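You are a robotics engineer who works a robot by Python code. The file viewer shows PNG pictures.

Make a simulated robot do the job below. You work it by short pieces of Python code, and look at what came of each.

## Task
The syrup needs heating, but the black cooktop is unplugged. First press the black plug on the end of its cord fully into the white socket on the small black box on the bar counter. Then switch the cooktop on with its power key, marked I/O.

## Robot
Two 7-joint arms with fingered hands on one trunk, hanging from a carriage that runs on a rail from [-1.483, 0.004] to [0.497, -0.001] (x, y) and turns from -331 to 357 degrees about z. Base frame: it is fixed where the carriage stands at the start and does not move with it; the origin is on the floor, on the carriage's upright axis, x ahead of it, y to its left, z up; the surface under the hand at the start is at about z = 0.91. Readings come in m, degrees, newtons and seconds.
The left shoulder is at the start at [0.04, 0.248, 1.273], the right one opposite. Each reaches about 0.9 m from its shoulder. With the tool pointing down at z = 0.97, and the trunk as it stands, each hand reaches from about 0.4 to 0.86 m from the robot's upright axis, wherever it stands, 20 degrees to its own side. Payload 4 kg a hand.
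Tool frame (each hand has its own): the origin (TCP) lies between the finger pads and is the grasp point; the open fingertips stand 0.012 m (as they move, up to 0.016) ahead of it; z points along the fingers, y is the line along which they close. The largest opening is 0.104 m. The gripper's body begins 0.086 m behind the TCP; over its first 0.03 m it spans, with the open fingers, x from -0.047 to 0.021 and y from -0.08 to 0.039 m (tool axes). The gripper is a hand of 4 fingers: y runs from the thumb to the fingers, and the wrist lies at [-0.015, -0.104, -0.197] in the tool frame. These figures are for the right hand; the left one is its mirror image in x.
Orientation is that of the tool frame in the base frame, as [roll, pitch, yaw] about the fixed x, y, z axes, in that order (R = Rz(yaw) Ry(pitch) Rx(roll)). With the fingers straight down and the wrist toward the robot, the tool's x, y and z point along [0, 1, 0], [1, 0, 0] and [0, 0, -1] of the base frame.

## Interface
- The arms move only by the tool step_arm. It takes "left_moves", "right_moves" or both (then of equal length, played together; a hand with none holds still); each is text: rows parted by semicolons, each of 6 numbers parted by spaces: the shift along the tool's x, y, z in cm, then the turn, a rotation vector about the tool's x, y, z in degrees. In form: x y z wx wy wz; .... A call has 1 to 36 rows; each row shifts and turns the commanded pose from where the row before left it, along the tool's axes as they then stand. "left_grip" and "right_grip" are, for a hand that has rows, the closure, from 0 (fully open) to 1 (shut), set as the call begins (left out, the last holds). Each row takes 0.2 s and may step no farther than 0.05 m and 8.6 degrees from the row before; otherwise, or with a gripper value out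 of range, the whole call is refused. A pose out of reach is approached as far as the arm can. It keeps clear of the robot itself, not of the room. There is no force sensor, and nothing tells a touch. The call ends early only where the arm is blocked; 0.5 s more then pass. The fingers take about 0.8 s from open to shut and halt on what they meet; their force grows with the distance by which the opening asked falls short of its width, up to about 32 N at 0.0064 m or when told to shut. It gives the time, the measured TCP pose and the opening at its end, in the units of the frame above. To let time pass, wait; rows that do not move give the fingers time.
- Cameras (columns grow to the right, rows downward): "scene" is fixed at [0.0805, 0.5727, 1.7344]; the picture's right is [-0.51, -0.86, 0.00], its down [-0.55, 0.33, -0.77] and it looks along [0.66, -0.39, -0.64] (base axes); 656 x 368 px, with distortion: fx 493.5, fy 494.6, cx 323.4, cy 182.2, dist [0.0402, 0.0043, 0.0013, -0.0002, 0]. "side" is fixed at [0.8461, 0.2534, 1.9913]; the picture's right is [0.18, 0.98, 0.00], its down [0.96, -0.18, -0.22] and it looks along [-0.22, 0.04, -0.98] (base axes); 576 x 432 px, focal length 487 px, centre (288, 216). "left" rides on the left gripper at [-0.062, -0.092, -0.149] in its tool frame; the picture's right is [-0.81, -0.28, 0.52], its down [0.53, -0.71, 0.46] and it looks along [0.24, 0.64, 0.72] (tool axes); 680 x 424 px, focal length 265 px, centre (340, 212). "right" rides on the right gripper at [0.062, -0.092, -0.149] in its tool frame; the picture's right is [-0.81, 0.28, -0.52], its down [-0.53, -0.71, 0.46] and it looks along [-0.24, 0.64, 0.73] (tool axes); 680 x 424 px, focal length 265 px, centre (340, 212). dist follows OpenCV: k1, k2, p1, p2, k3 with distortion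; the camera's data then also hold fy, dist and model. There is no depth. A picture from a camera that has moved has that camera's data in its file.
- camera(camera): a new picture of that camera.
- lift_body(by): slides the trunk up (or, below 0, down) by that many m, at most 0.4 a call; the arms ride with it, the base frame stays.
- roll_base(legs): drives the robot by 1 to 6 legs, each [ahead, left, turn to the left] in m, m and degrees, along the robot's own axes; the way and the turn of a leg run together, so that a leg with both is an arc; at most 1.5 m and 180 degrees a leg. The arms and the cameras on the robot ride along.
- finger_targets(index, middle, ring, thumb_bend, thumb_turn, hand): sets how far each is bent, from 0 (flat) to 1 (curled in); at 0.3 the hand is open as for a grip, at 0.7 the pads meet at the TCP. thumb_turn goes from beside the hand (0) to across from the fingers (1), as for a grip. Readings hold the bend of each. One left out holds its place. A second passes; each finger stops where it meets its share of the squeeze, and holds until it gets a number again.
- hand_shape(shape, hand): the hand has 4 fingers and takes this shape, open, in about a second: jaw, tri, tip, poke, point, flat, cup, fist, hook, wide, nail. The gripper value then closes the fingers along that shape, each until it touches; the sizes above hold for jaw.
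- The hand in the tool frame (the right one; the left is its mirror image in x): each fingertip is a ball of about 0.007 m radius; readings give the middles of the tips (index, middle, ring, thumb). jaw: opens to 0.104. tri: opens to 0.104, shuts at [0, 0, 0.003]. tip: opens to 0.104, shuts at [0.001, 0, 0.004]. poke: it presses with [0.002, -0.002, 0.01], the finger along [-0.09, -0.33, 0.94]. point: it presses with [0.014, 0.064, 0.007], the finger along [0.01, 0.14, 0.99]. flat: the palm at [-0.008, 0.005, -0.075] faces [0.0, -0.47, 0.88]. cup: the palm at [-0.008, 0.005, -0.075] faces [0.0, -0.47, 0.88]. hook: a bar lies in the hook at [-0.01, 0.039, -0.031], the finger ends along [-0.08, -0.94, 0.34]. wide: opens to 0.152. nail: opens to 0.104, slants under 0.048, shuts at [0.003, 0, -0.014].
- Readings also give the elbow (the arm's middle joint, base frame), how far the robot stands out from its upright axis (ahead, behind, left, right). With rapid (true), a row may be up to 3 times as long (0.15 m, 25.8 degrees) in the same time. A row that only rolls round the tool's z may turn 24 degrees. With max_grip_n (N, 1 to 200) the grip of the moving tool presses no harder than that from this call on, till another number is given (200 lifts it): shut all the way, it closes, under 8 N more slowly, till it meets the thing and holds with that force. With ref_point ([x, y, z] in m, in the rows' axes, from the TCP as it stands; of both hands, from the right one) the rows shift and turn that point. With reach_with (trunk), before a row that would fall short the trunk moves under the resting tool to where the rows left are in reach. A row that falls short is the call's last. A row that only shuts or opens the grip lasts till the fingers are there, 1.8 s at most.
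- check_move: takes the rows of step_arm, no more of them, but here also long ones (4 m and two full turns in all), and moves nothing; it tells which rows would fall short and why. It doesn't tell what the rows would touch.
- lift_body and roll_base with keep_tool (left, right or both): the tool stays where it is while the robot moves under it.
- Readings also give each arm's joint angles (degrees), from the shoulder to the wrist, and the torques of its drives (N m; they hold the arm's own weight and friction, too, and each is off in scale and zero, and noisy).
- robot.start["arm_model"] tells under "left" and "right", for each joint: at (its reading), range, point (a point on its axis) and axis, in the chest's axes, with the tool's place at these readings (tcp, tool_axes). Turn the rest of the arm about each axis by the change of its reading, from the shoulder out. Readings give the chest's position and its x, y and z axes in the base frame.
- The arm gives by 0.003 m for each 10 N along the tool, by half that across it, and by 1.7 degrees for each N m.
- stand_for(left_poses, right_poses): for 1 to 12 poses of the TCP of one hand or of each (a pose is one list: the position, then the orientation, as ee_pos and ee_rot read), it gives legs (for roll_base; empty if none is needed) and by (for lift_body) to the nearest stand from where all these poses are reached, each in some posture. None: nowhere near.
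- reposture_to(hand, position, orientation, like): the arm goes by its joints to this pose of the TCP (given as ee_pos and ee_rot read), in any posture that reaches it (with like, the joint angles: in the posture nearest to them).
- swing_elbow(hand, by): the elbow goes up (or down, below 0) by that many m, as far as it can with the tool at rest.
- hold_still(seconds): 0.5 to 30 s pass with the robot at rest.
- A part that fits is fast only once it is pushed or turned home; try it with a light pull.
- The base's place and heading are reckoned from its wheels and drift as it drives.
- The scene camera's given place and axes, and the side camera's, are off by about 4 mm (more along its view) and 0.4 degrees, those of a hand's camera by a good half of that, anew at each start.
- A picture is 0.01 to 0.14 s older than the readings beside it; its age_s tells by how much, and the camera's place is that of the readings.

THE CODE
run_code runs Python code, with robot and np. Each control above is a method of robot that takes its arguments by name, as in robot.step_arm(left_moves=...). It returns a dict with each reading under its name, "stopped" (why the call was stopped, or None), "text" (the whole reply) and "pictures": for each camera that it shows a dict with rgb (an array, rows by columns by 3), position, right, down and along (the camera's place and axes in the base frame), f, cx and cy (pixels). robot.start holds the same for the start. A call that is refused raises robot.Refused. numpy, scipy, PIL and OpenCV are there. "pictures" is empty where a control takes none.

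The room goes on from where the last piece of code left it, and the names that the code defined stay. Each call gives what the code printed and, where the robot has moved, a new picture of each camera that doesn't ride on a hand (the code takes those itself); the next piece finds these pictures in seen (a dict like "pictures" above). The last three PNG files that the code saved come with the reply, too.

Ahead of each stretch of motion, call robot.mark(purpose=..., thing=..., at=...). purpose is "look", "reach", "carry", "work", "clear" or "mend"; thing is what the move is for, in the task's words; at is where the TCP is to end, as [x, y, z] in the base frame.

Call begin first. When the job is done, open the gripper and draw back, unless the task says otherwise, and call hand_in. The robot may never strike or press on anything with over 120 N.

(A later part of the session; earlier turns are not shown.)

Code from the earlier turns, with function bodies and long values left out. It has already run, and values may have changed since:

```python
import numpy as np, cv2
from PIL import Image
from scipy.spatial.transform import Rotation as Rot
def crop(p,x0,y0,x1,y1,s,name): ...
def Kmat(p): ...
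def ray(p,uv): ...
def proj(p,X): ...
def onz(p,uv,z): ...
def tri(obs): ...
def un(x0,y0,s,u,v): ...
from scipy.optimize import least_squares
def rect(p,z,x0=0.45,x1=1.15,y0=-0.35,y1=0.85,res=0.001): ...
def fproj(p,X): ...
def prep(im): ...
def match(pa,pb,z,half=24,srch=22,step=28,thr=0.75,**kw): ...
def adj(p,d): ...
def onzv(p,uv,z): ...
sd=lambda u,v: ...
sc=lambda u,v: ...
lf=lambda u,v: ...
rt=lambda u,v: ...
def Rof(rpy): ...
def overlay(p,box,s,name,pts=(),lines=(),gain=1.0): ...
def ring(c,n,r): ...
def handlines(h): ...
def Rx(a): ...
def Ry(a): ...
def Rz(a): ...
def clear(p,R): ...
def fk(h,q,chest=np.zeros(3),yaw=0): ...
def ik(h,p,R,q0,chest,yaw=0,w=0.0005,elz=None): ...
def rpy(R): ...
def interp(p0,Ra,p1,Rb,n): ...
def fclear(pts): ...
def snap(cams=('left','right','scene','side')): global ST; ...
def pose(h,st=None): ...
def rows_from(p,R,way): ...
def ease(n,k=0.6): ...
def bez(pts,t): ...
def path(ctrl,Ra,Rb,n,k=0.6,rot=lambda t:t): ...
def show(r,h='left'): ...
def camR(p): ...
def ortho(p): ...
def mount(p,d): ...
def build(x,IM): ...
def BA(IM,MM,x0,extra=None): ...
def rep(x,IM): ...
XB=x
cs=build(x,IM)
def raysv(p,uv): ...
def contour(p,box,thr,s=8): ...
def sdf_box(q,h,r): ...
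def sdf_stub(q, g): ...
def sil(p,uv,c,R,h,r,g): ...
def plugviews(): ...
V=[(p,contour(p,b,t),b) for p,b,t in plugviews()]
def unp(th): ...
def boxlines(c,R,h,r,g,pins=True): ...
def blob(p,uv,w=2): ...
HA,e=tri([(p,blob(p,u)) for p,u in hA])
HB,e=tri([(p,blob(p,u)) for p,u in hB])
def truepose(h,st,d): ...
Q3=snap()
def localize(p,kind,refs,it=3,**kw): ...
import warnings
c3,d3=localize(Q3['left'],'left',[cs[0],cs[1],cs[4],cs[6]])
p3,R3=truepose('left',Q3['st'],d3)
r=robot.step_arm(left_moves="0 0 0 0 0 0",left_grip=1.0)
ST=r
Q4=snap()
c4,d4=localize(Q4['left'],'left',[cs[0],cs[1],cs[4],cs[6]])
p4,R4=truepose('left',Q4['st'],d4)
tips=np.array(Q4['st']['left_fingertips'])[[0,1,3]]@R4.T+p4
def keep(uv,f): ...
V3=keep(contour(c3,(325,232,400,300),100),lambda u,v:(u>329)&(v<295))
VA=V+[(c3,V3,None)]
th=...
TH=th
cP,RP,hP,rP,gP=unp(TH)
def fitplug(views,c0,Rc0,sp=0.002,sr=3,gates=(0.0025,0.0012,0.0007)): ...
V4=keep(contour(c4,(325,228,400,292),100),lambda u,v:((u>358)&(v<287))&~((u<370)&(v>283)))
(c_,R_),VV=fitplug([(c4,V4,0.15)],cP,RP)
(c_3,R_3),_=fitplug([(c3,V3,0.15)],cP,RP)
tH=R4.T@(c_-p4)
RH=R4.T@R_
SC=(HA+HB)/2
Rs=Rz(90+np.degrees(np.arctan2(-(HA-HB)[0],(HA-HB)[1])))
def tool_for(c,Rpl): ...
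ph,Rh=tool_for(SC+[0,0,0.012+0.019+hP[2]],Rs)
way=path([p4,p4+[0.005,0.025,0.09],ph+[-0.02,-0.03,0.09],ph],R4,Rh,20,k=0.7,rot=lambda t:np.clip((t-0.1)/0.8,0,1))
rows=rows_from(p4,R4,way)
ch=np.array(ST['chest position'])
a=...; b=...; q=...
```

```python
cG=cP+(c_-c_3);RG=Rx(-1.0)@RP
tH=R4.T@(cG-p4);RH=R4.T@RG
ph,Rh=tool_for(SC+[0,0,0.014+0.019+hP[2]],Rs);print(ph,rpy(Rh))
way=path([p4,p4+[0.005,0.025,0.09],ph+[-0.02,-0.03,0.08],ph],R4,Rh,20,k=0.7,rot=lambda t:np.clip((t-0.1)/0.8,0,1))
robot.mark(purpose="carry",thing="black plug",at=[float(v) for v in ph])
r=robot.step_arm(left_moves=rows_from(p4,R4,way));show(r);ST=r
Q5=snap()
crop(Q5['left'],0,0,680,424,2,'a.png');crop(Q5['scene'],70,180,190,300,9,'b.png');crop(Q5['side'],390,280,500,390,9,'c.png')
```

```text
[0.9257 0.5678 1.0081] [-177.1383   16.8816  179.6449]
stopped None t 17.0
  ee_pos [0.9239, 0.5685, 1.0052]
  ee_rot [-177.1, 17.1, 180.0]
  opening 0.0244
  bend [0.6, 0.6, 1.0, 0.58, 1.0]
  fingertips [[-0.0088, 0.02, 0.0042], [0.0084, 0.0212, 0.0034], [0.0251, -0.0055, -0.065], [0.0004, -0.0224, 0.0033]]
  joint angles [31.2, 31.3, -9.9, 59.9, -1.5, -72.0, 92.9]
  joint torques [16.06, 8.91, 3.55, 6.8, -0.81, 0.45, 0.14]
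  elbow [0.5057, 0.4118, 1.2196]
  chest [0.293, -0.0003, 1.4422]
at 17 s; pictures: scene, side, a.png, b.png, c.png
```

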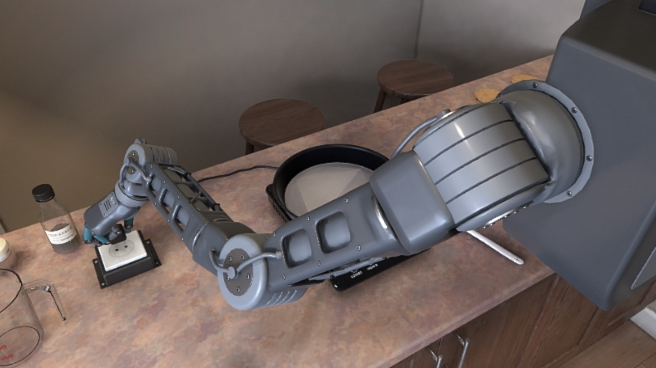

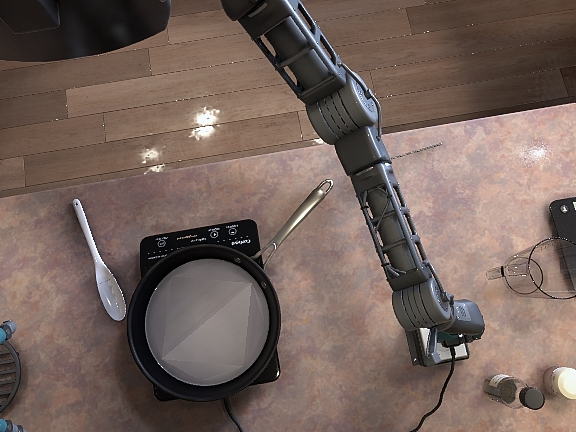

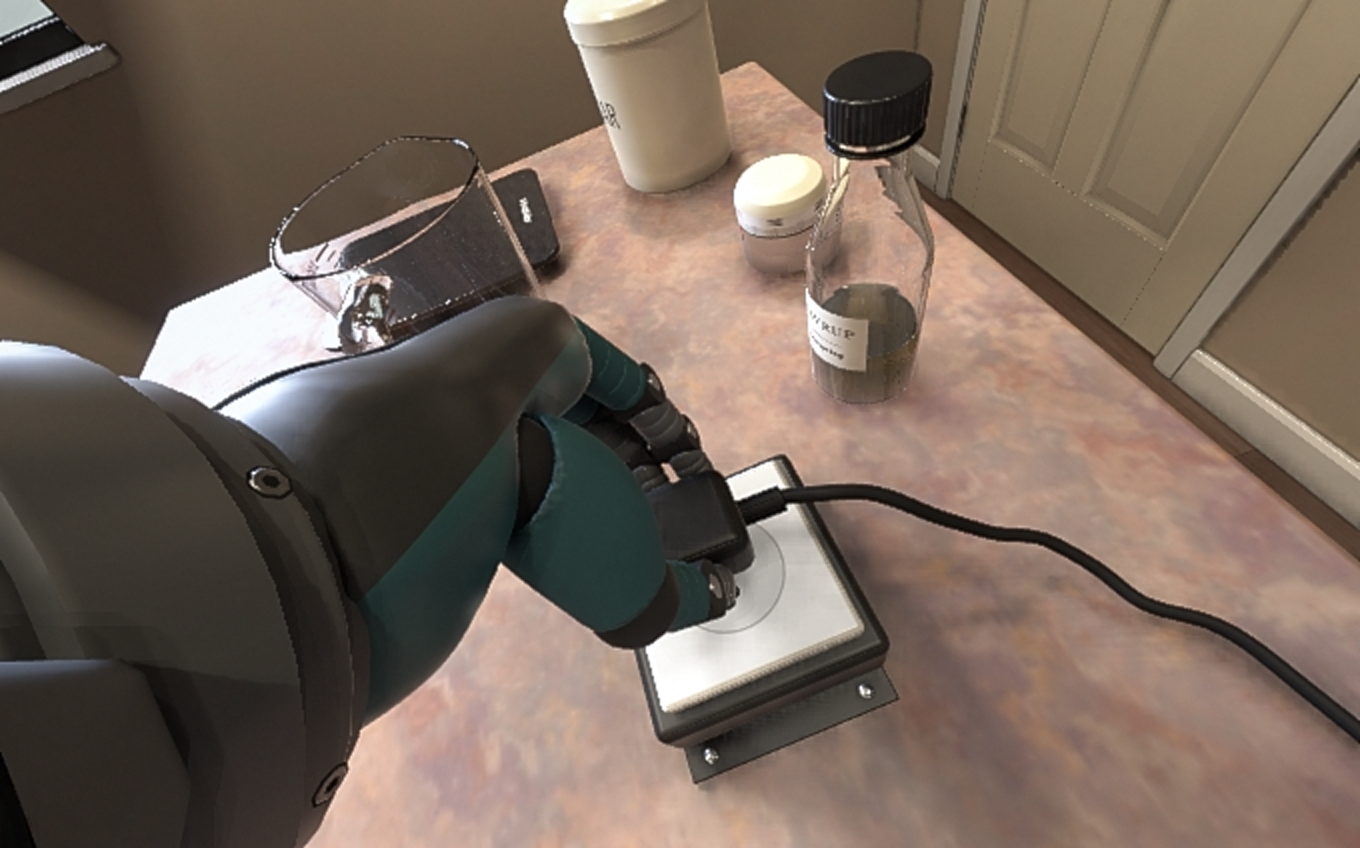

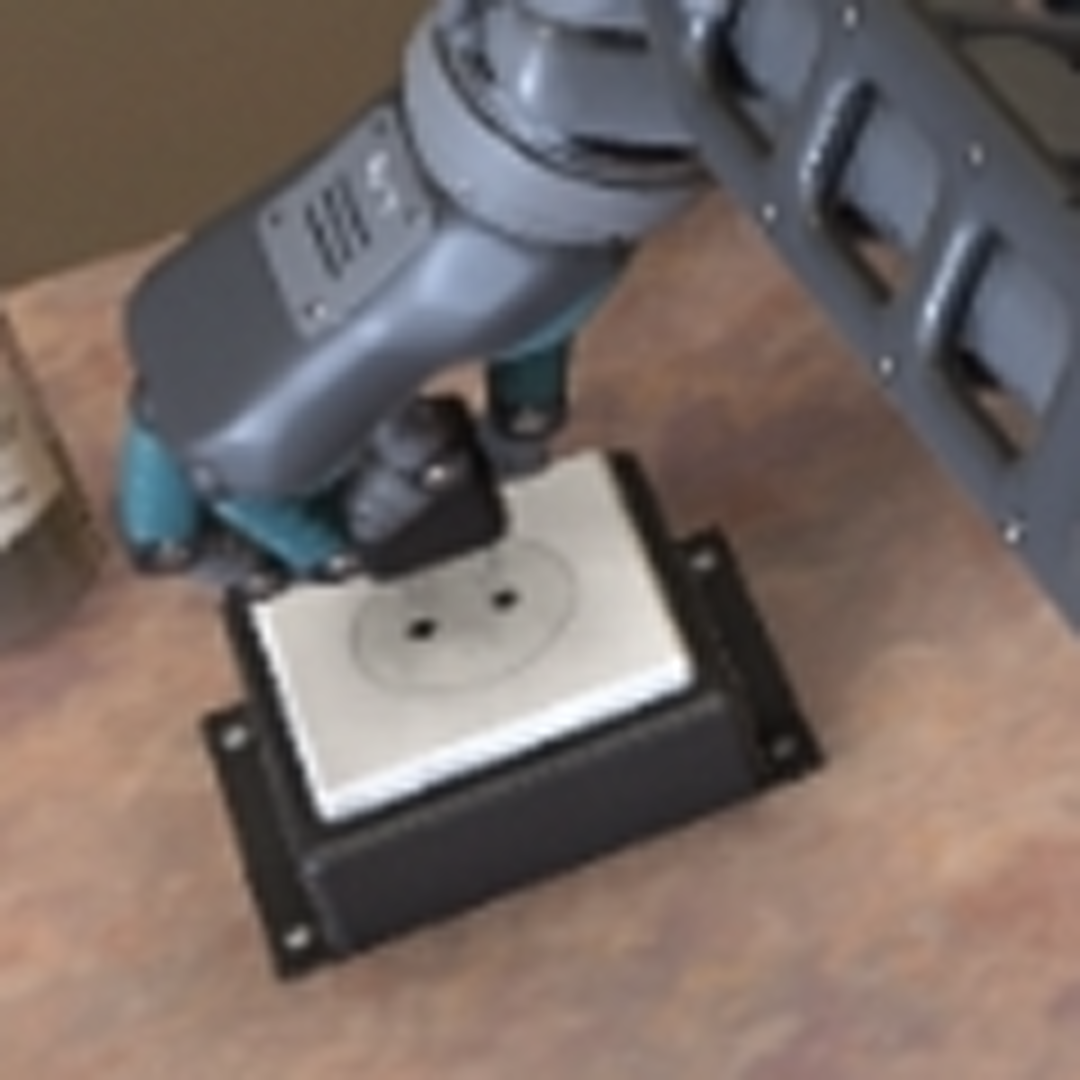

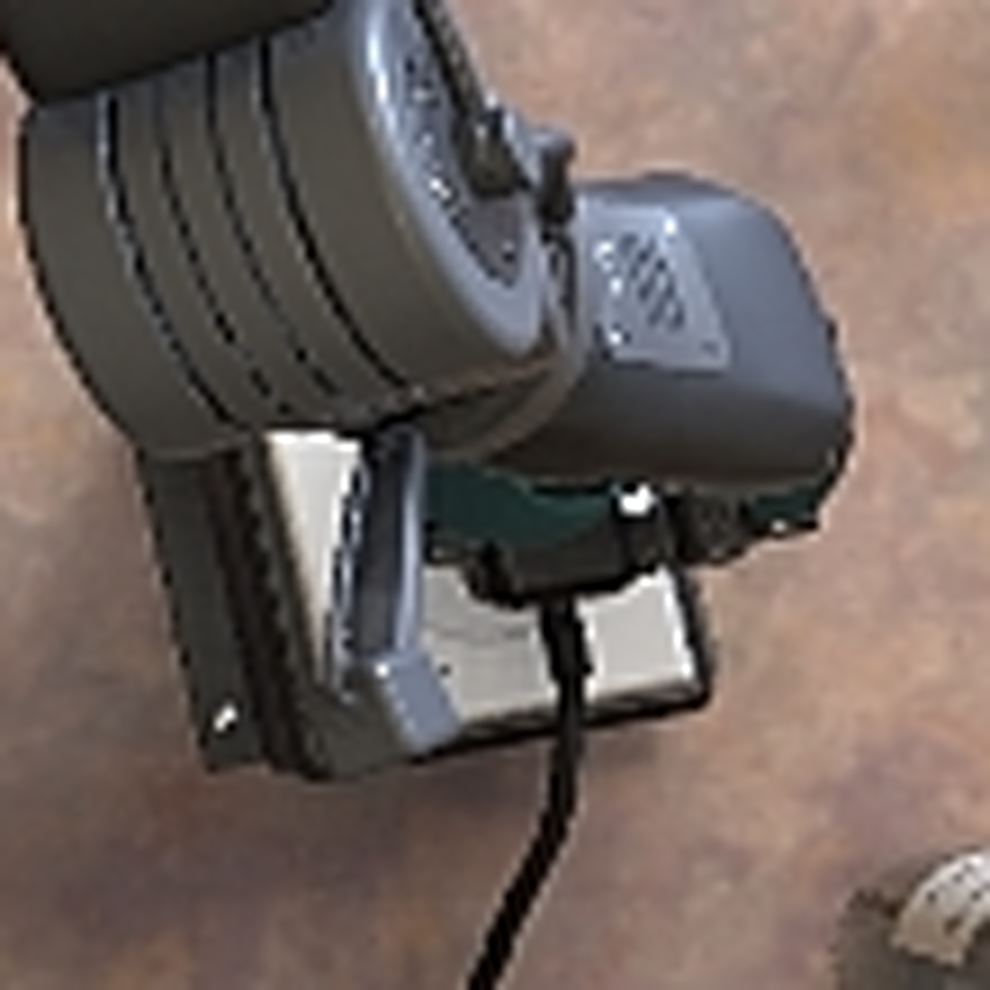

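```python
def avg(c,n=6):
    ps_=[robot.camera(camera=c)['pictures'][c] for _ in range(n)]
    q=dict(ps_[0]);q['rgb']=np.mean([p['rgb'].astype(float) for p in ps_],0).round().astype(np.uint8);return q
def with_rgb(cam,p): q=dict(cam);q['rgb']=p['rgb'];return q
c5,d5=localize(Q5['left'],'left',[cs[0],cs[1],cs[4]],reg=dict(x0=0.7,x1=1.15,y0=0.3,y1=0.95))
p5,R5=truepose('left',Q5['st'],d5);print(p5,rpy(R5))
s5=with_rgb(cs[0],avg('scene'));t5=with_rgb(cs[1],avg('side'))
cN=p5+R5@tH;RN=R5@RH
print('plug',cN,rpy(RN),'target',SC,rpy(Rs))
def pintips(c,R): return np.array([[0.0095,0,-hP[2]-0.019],[-0.0095,0,-hP[2]-0.019]])@R.T+c
print(pintips(cN,RN),HA,HB)
SL=[(ring(SC,[0,0,1],0.026),(255,0,0)),(ring(HA,[0,0,1],0.0026),(255,0,0)),(ring(HB,[0,0,1],0.0026),(255,0,0))]
a=overlay(c5,(320,220,440,330),8,None,lines=boxlines(cN,RN,hP,rP,gP)+SL,gain=1.5)
b=overlay(c5,(320,220,440,330),8,None,gain=1.8)
Image.fromarray(np.hstack([a,b])).save('a.png')
a=overlay(s5,(100,218,142,262),20,None,lines=boxlines(cN,RN,hP,rP,gP)+SL,gain=1.0)
b=overlay(s5,(100,218,142,262),20,None,gain=0.7)
Image.fromarray(np.hstack([a,b])).save('b.png')
a=overlay(t5,(430,325,475,370),20,None,lines=boxlines(cN,RN,hP,rP,gP)+SL,gain=1.5)
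b=overlay(t5,(430,325,475,370),20,None,gain=1.8)
Image.fromarray(np.hstack([a,b])).save('c.png')
```

```text
n 258 med 0.22599615013514052 d [-1.7 -0.1  2.5] [-0.14  0.06  0.03]
[0.922  0.568  1.0076] [-176.9568   17.0386 -179.9323]
plug [0.9239 0.5664 1.0011] [-0.1571  0.1735 90.0035] target [0.9276 0.5662 0.956 ] [ 0.      0.     89.6339]
[[0.924  0.5758 0.9694]
 [0.924  0.5568 0.9695]] [0.9277 0.5757 0.956 ] [0.9275 0.5567 0.9561]
at 17 s; pictures: a.png, b.png, c.png
```

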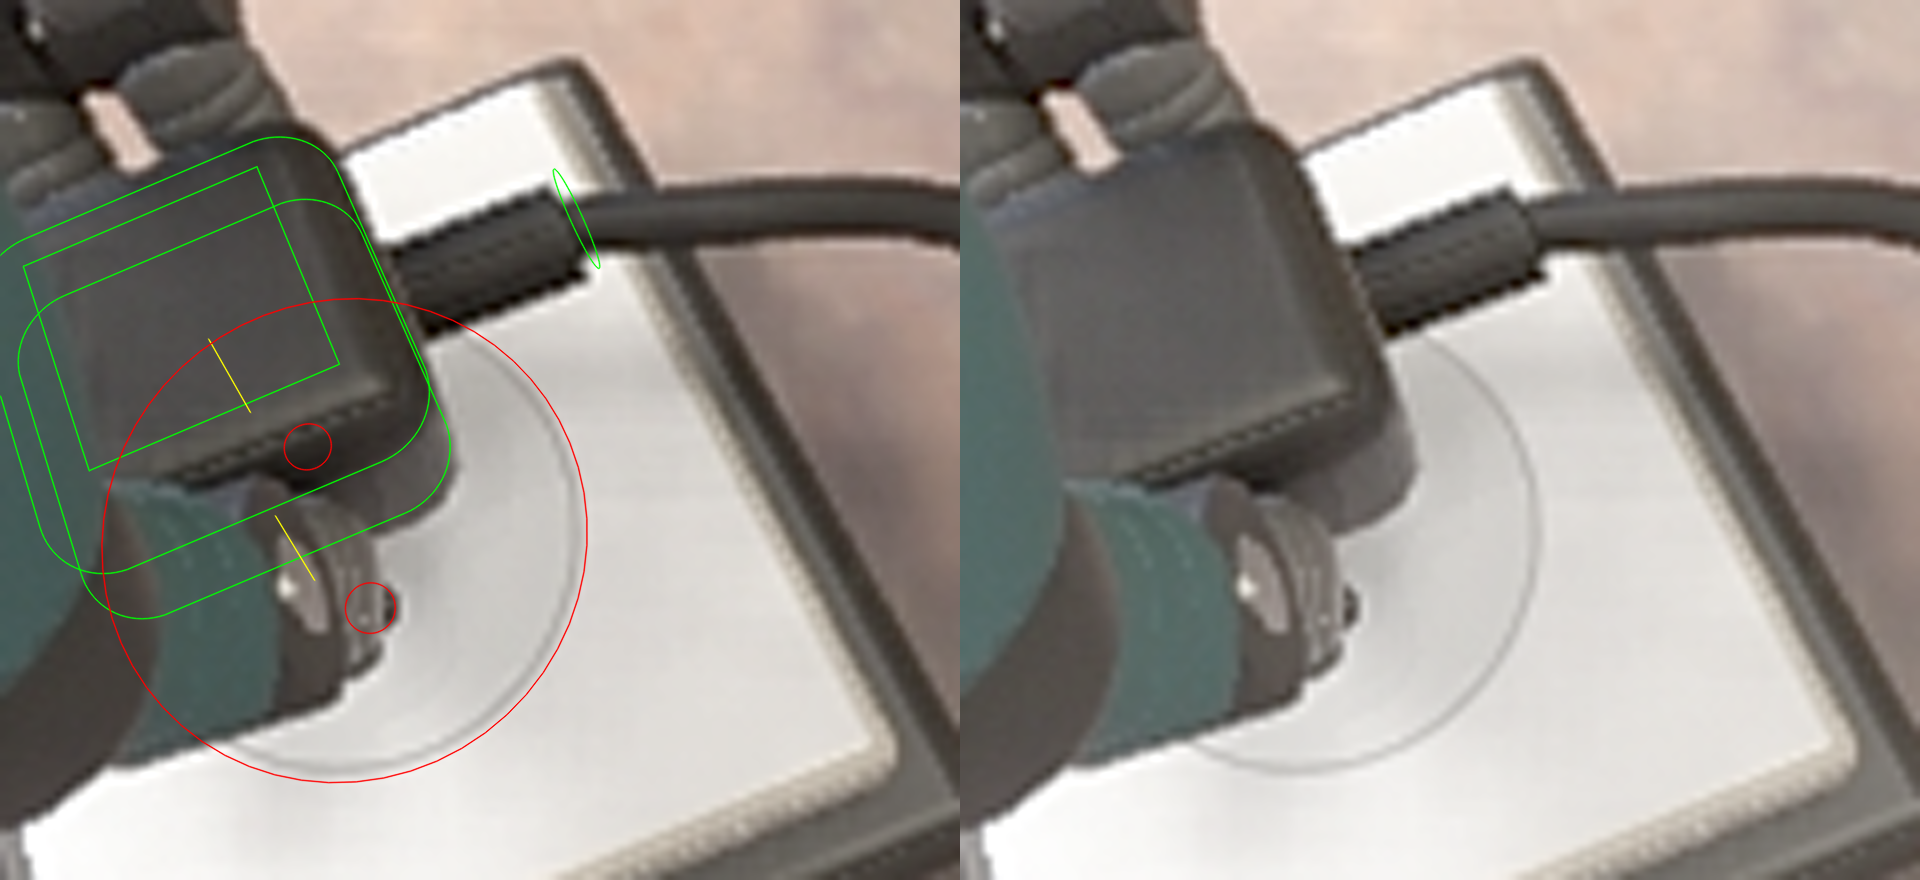

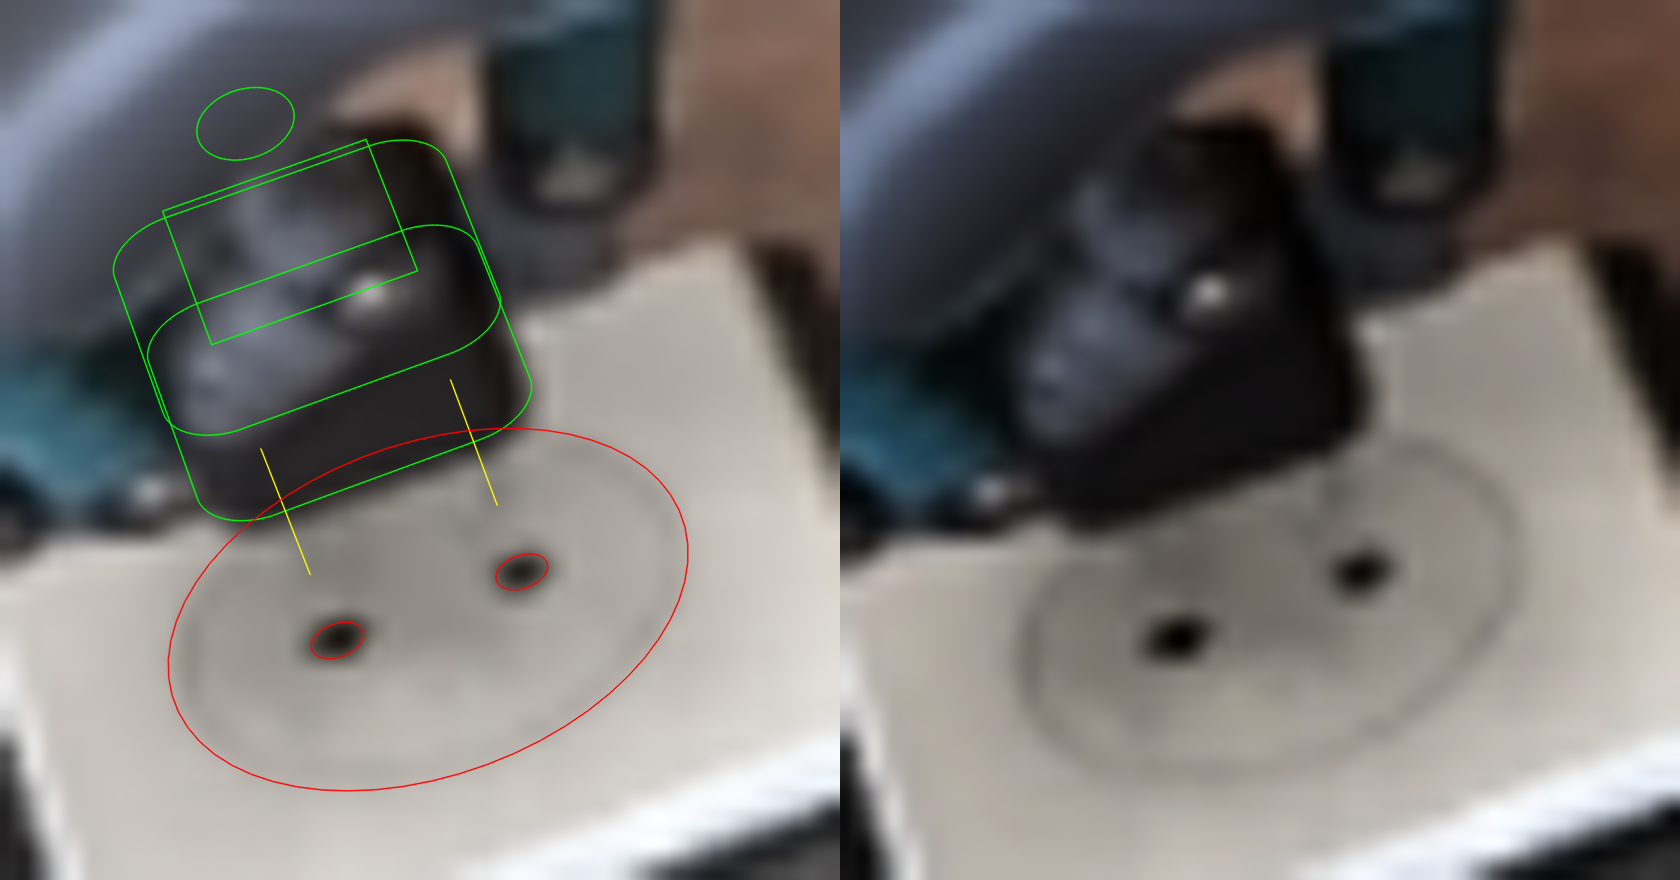

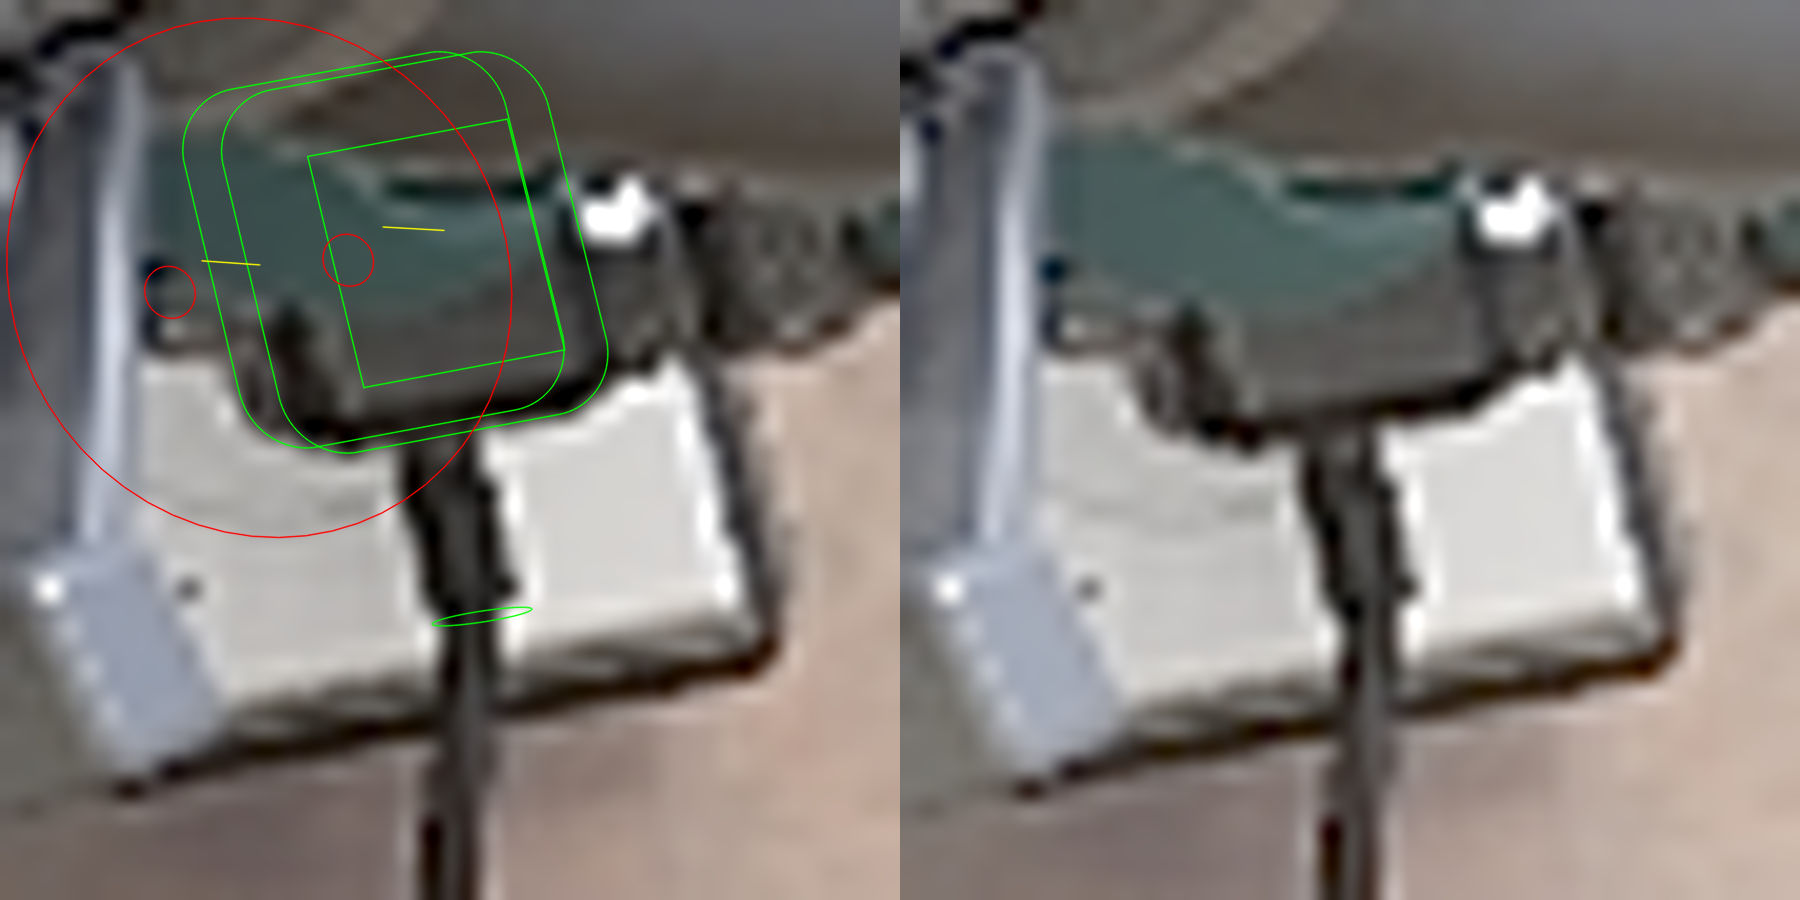

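```python
from scipy.ndimage import map_coordinates, gaussian_filter
def refine(p,uv,minG=15):
    g=p['rgb'][...,0].astype(float)*0.6+p['rgb'][...,1]*0.4
    gs=gaussian_filter(g,0.9);gy,gx=np.gradient(gs)
    n=np.stack([map_coordinates(gx,uv[:,::-1].T,order=1),map_coordinates(gy,uv[:,::-1].T,order=1)],1);n/=np.linalg.norm(n,axis=1,keepdims=True)+1e-9
    t=np.linspace(-1.6,1.6,33);S=uv[:,None]+t[None,:,None]*n[:,None]
    pr=map_coordinates(gaussian_filter(g,0.5),[S[...,1],S[...,0]],order=3)
    d=np.gradient(pr,t,axis=1);k=d.argmax(1);ok=(k>3)&(k<29)&(d.max(1)>minG)
    return (uv+t[k][:,None]*n)[ok]
V5=keep(contour(c5,(352,234,397,288),105),lambda u,v:((u>361)&(v>238)&(v<287)&~((u<368)&(v>283))&~((u>389.5)&(v<253))))
V5s=keep(contour(s5,(110,230,130,247),85),lambda u,v:(v>235)&(u>111.5)&(v<245.5)&(u<128))
V5t=keep(contour(t5,(440,342,462,358),120),lambda u,v:(v>343.5)&(u<460)&(v<354.5))
VAr=[(p,refine(p,uv)) for p,uv,b in VA];W=[0.45,0.45,0.3,0.18,0.45,0.35,0.12]
views=[(p,uv,w,0) for (p,uv),w in zip(VAr,W)]+[(c4,refine(c4,V4),0.12,1),(c5,refine(c5,V5),0.12,2),(s5,refine(s5,V5s),0.4,2),(t5,refine(t5,V5t),0.45,2)]
RV=lambda v:Rot.from_rotvec(v).as_matrix()
def states(z):
    cA,RA=z[:3],RV(z[3:6]);cB,RB=cA+z[13:16],RV(z[16:19])@RA
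    cC=p5+R5@R4.T@(cB-p4)+z[19:22];RC=RV(z[22:25])@R5@R4.T@RB
    return [(cA,RA),(cB,RB),(cC,RC)]
def sil2(p,uv,z,k,i):
    c,R=states(z)[k];px=np.linalg.norm(p['position']-c)/p['f']
    return sil(p,uv,c,R,z[6:9],z[9],z[10:13])-z[25+i]*px
pinobs=[(cs[2],un(360,100,14,520,634)),(cs[3],un(70,90,14,450,646))]
z=np.r_[TH,np.zeros(12+len(views))]
for gate in (0.0016,0.001,0.0007):
    VV=[(p,uv[np.abs(sil2(p,uv,z,k,i))<gate*(1+w)],w,k) for i,(p,uv,w,k) in enumerate(views)]
    def f(z):
        r=[0.45*np.arcsinh(sil2(p,uv,z,k,i)/(w*1e-3)) for i,(p,uv,w,k) in enumerate(VV)]
        r+=[z[13:16]/0.0007,z[16:19]/np.radians(2),z[19:22]/0.0006,z[22:25]/np.radians(0.8),z[25:]/0.15]
        cA,RA=states(z)[0]
        L=(cA[2]-0.910)/RA[2,2]
        r.append([RA[2,0]/np.radians(0.3)])
        tip=cA+RA@[-0.0095,0,-L+0.001]
        for p,u in pinobs: r.append((fproj(p,tip)[0]-u)/0.35)
        return np.concatenate(r)
    s=least_squares(f,z,x_scale=np.r_[np.full(25,0.001),np.full(len(views),0.1)]);z=s.x
    print([len(v[1]) for v in VV],np.median(np.abs(s.fun)))
print('dims',z[6:13]*1000,'bias',z[25:].round(2));print('AB',z[13:16]*1000,np.degrees(z[16:19]),'BC',z[19:22]*1000,np.degrees(z[22:25]))
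for c,R in states(z): print(c,rpy(R))
Z=z;hP,rP,gP=z[6:9],z[9],z[10:13];cN,RN=states(z)[2];Lp=states(z)[0][0][2]-0.910
def pintips(c,R): return np.array([[0.0095,0,-Lp],[-0.0095,0,-Lp]])@R.T+c
print(Lp,pintips(cN,RN),HA,HB)
cov=np.linalg.inv(s.jac.T@s.jac);J=np.array([(pintips(*states(z+1e-6*e)[2]).mean(0)-pintips(cN,RN).mean(0))/1e-6 for e in np.eye(len(z))]).T
print('sigma tips',np.sqrt(np.diag(J@cov@J.T))*1000)
# circle of the socket in the hand picture
t=np.radians(np.linspace(-125,40,50));rr=np.linspace(0.0225,0.028,56)
X=SC+rr[None,:,None]*np.stack([np.cos(t),np.sin(t),0*t],1)[:,None]
U=fproj(c5,X.reshape(-1,3)).reshape(50,56,2);g=map_coordinates(c5['rgb'].astype(float).mean(2),[U[...,1],U[...,0]],order=3)
ok=g.min(1)>90;rad=rr[g.argmin(1)];ok&=(rad>0.023)&(rad<0.0275)
A=np.stack([np.cos(t),np.sin(t),1+0*t],1)[ok];print('circle offset, radius',np.linalg.lstsq(A,rad[ok],rcond=None)[0]*1000,ok.sum(),np.degrees(t[ok]).round()[[0,-1]],(rad[ok]*1000).round(1))
SL=[(ring(SC,[0,0,1],0.025),(255,0,0)),(ring(HA,[0,0,1],0.0026),(255,0,0)),(ring(HB,[0,0,1],0.0026),(255,0,0))]
a=overlay(c5,(330,220,420,330),8,None,lines=boxlines(cN,RN,hP,rP,gP)+SL,gain=1.5)
b=overlay(s5,(100,218,142,262),20,None,lines=boxlines(cN,RN,hP,rP,gP)+SL,gain=1.0)
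Image.fromarray(np.hstack([a,b])).save('a.png')
```

```text
[101, 114, 117, 243, 30, 60, 215, 147, 134, 29, 50] 0.21345263986231575
[97, 111, 115, 234, 29, 59, 209, 139, 133, 29, 50] 0.2060014703576233
[96, 111, 112, 232, 29, 59, 203, 134, 131, 29, 50] 0.2061969599973758
dims [16.8866 17.7161 12.6243  6.2145 -0.0226  4.6662 35.8059] bias [-0.01 -0.06 -0.12 -0.1  -0.07  0.    0.08  0.09  0.05 -0.12 -0.11]
AB [0.0133 0.1277 0.1644] [0.2671 0.5703 0.4352] BC [ 0.7722 -0.173  -0.0178] [-0.0481  0.35   -1.4314]
[0.7588 0.305  0.942 ] [ 1.9096 -0.0187  2.5199]
[0.7588 0.3052 0.9421] [2.2037 0.5382 2.9564]
[0.9242 0.5664 1.0012] [ 1.1816  0.3814 88.6893]
0.03196195339178165 [[0.9238 0.5757 0.9692]
 [0.9234 0.5567 0.9694]] [0.9277 0.5757 0.956 ] [0.9275 0.5567 0.9561]
sigma tips [0.338  0.7199 0.3539]
circle offset, radius [ 0.0918 -0.1565 24.6611] 47 [-125.   30.] [24.8 24.7 24.8 24.8 24.9 24.8 24.7 24.7 24.9 24.7 24.9 24.8 24.8 24.8
 24.8 24.8 24.8 24.8 24.8 24.9 24.9 24.8 24.8 24.8 24.9 24.7 25.  24.8
 24.7 24.9 24.8 24.7 24.8 24.9 24.9 24.8 24.8 24.9 24.8 24.7 24.7 24.7
 24.6 24.7 24.7 24.6 24.6]
at 17 s; pictures: a.png
```

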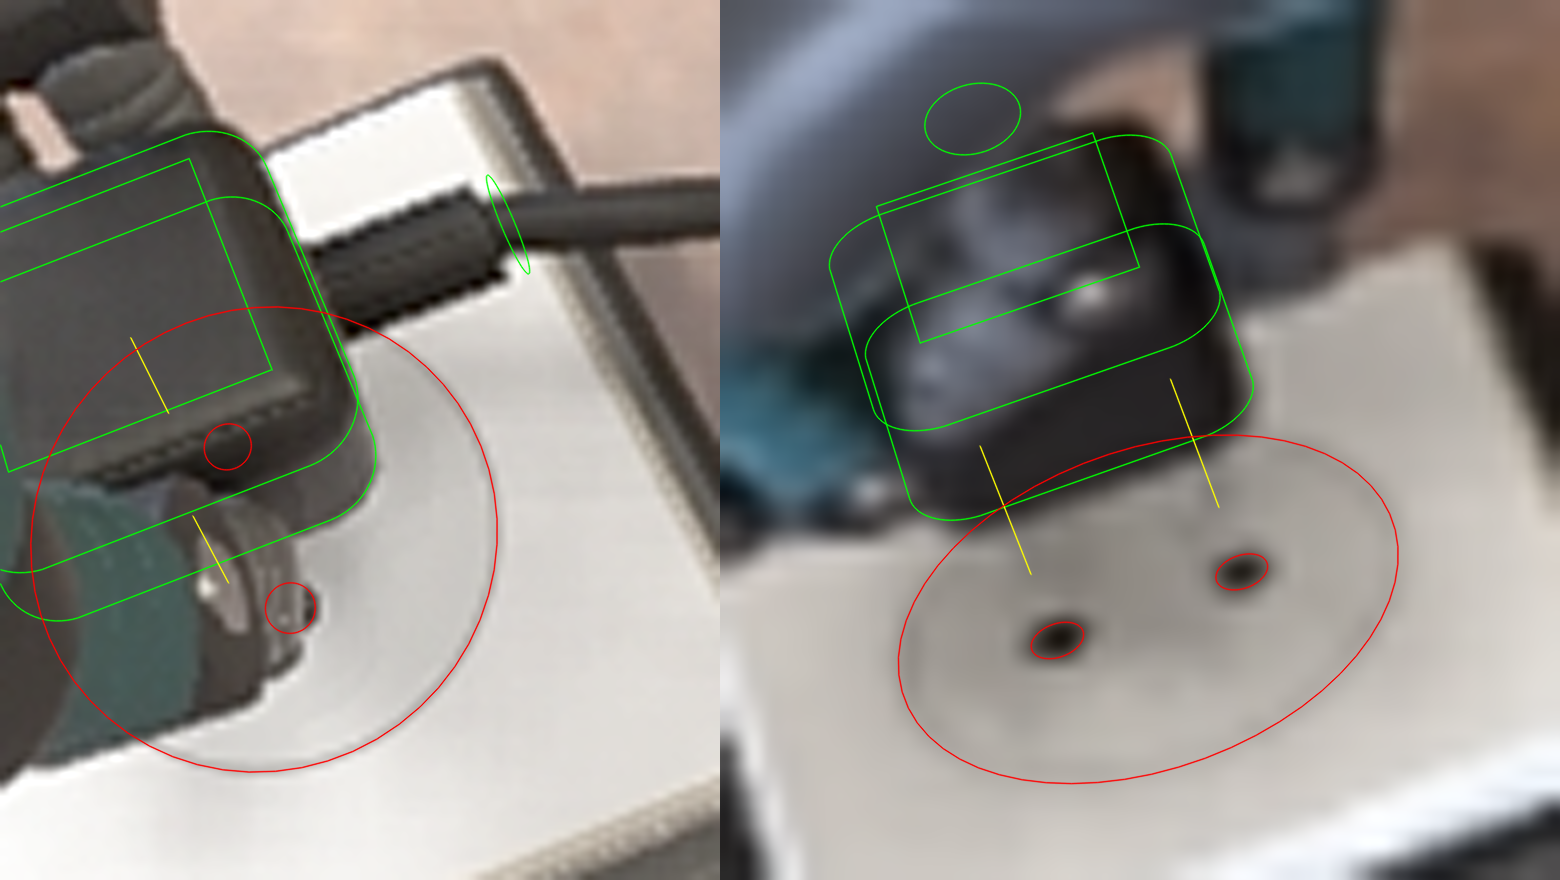

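```python
tH=R5.T@(cN-p5);RH=R5.T@RN
Rs=Rz(89.7)
pt_,Rt_=tool_for(SC+[0,0,0.0028+Lp],Rs)
way=path([p5,np.r_[pt_[:2],p5[2]-0.004],pt_],R5,Rt_,3,k=0.5)
robot.mark(purpose="carry",thing="black plug",at=[float(v) for v in pt_])
r=robot.step_arm(left_moves=rows_from(p5,R5,way));show(r);ST=r
def measure(name='a.png'):
    Q=snap()
    c,d=localize(Q['left'],'left',[cs[0],cs[1],cs[4],c5],reg=dict(x0=0.7,x1=1.15,y0=0.3,y1=0.95))
    # plug taken as fixed to the camera
    Rc=camR(c)@camR(c5).T
    cn=c['position']+Rc@(cN-c5['position']);Rn=Rc@RN
    p=c['position']+Rc@(p5-c5['position']);R=Rc@R5
    print('tool',p,rpy(R));print('plug',cn,rpy(Rn));print('tips-holes mm',(pintips(cn,Rn)-[HA,HB])*1000)
    s=with_rgb(cs[0],avg('scene',4))
    a=overlay(c,(330,220,420,330),8,None,lines=boxlines(cn,Rn,hP,rP,gP)+SL,gain=1.5)
    b=overlay(s,(100,218,142,262),20,None,lines=boxlines(cn,Rn,hP,rP,gP)+SL)
    Image.fromarray(np.hstack([a,b])).save(name)
    a=overlay(c,(330,220,420,330),8,None,gain=1.5)
    b=overlay(s,(100,218,142,262),20,None)
    Image.fromarray(np.hstack([a,b])).save('raw.png')
    return dict(Q=Q,c=c,s=s,cn=cn,Rn=Rn,p=p,R=R)
M6=measure()
```

```text
stopped None t 18.1
  ee_pos [0.9268, 0.5676, 0.9953]
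  ee_rot [-177.7, 18.1, -179.4]
  opening 0.0244
  bend [0.6, 0.6, 1.0, 0.58, 1.0]
  fingertips [[-0.0088, 0.02, 0.0042], [0.0084, 0.0212, 0.0034], [0.0251, -0.0055, -0.065], [0.0004, -0.0224, 0.0033]]
  joint angles [31.3, 30.5, -10.2, 58.1, -3.2, -70.1, 95.1]
  joint torques [15.82, 8.41, 3.41, 6.89, -0.7, 0.48, 0.11]
  elbow [0.5032, 0.4081, 1.2176]
  chest [0.293, -0.0003, 1.4422]
n 589 med 0.18361328807746188 d [-0.3 -0.4  1.2] [-0.21  0.25 -0.01]
tool [0.9249 0.5675 0.9978] [-177.4752   17.861  -179.1972]
plug [0.9272 0.566  0.9915] [ 0.3707 -0.1318 89.5781]
tips-holes mm [[-0.5922 -0.125   3.5942]
 [-0.6111 -0.1914  3.4079]]
at 18 s; pictures: scene, side, a.png, raw.png
```

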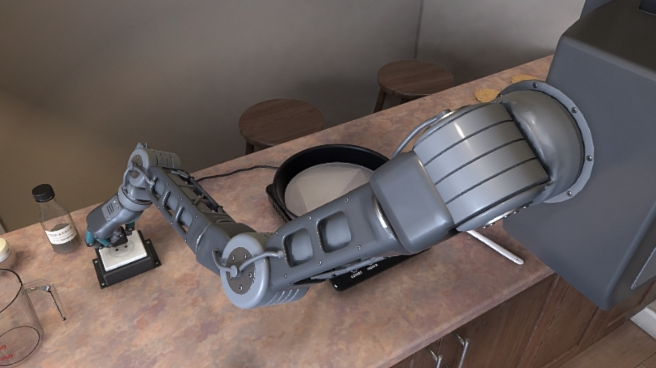

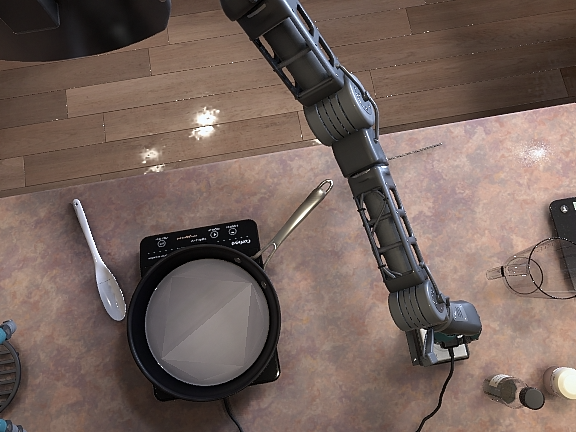

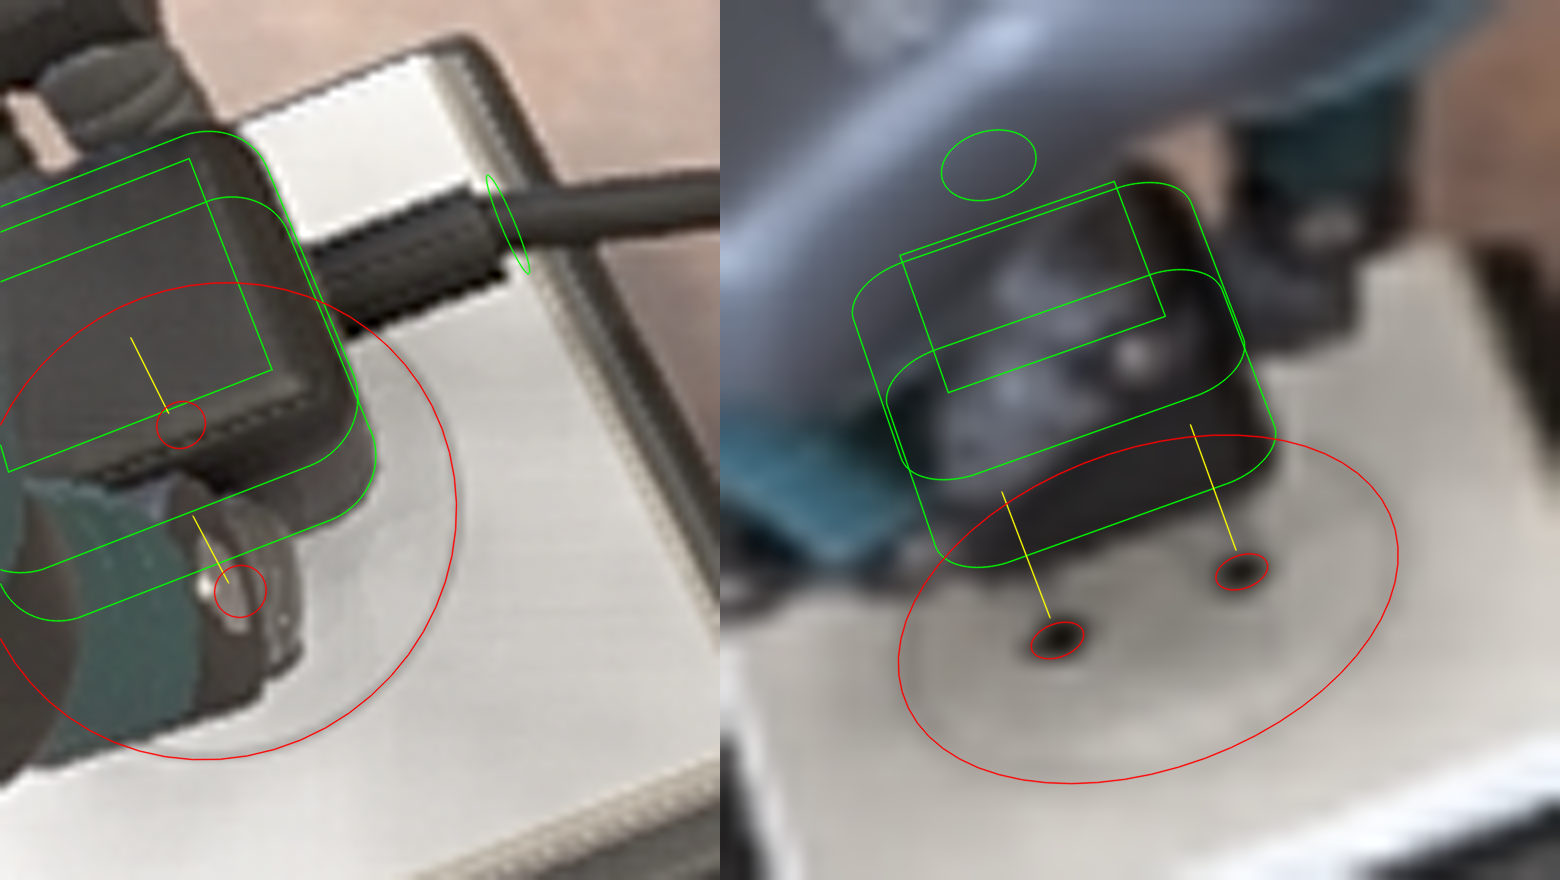

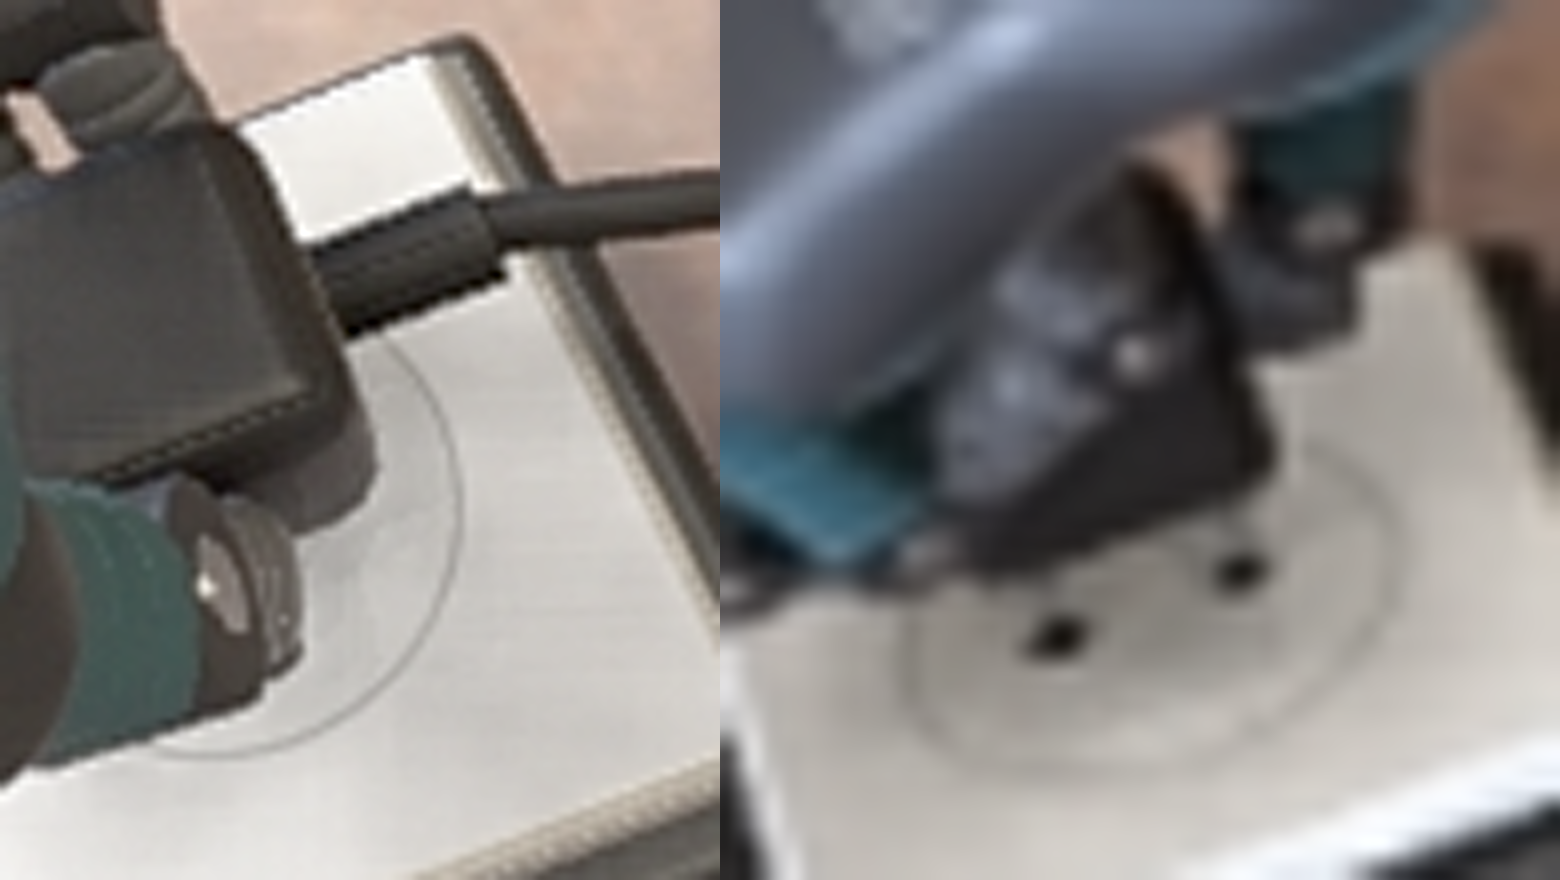

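```python
def circ(c):
    t=np.radians(np.linspace(-125,40,60));rr=np.linspace(0.0222,0.028,59)
    X=SC+rr[None,:,None]*np.stack([np.cos(t),np.sin(t),0*t],1)[:,None]
    U=fproj(c,X.reshape(-1,3)).reshape(60,59,2);g=map_coordinates(c['rgb'].astype(float).mean(2),[U[...,1],U[...,0]],order=3)
    g2=g-np.linspace(g[:,0],g[:,-1],59).T
    k=g2.argmin(1);ok=(g.min(1)>90)&(k>4)&(k<54)
    return U[np.arange(60),k][ok],t[ok],rr[k][ok]
def loc2(p,it=3):
    p0=mount(ortho(p),XB[1:7]);d=np.r_[-0.001,0,0.002,0,0,0]
    for k in range(it):
        cur=adj(p0,d);ms=[]
        for rf in [cs[0],cs[1],cs[4],c5]:
            m=match(rf,cur,0.91,thr=0.8,srch=8,half=14,step=12,x0=0.7,x1=1.15,y0=0.3,y1=0.95)
            if m: ms.append((onzv(rf,np.array(m)[:,0],0.91),np.array(m)[:,1]))
        X=np.vstack([a for a,b in ms]);U=np.vstack([b for a,b in ms]);Uc,_,_=circ(cur)
        f=lambda d:np.r_[0.4*np.arcsinh((fproj(adj(p0,d),X)-U).ravel()/0.2),np.arcsinh((np.linalg.norm(onzv(adj(p0,d),Uc,SC[2])-SC,axis=1)-0.02475)/0.0001),d[:3]/0.002,d[3:]/np.radians(0.2)]
        s=least_squares(f,d,x_scale=0.001);d=s.x
    c=adj(p0,d);_,t,rad=circ(c)
    print('n',len(X),len(Uc),'med px',np.median(np.abs(fproj(c,X)-U)),'d',(d[:3]*1000).round(1),np.degrees(d[3:]).round(2),'ring',(rad*1000).round(1)[::5])
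    return c
print((circ(M6['c'])[2]*1000).round(1))
c6=loc2(M6['Q']['left'])
def fromcam(c):
    Rc=camR(c)@camR(c5).T
    cn=c['position']+Rc@(cN-c5['position']);Rn=Rc@RN
    p=c['position']+Rc@(p5-c5['position']);R=Rc@R5
    print('tool',p,rpy(R));print('plug',cn,rpy(Rn));print('tips-holes mm',(pintips(cn,Rn)-[HA,HB])*1000)
    return cn,Rn,p,R
cn,Rn,p6,R6=fromcam(c6)
overlay(c6,(300,200,460,400),6,'a.png',lines=boxlines(cn,Rn,hP,rP,gP)+SL,gain=1.2)
```

```text
[24.7 24.7 24.7 24.7 24.8 24.7 24.7 24.8 24.8 24.9 24.8 24.8 24.9 24.9
 25.  24.9 25.  25.  25.1 25.1 25.1 25.2 25.1 25.1 25.1 25.1 25.1 25.2
 25.2 25.1 25.3 25.3 25.3 25.3 25.3 25.2 25.1 25.2 25.2 25.1 25.3 25.2
 25.3 25.2 25.2 25.1 25.1 25.1 25.1]
n 538 49 med px 0.11751565324124158 d [-1.5 -0.2  1.2] [-0.23  0.07 -0.08] ring [24.8 24.6 24.8 24.7 24.8 24.8 24.9 24.8 24.9 24.8]
tool [0.9243 0.5676 0.9977] [-177.4431   18.0405 -179.2615]
plug [0.9267 0.5661 0.9914] [ 0.1906 -0.1051 89.5042]
tips-holes mm [[-1.025  -0.0116  3.5076]
 [-1.0684 -0.0778  3.3302]]
at 18 s; pictures: a.png
```

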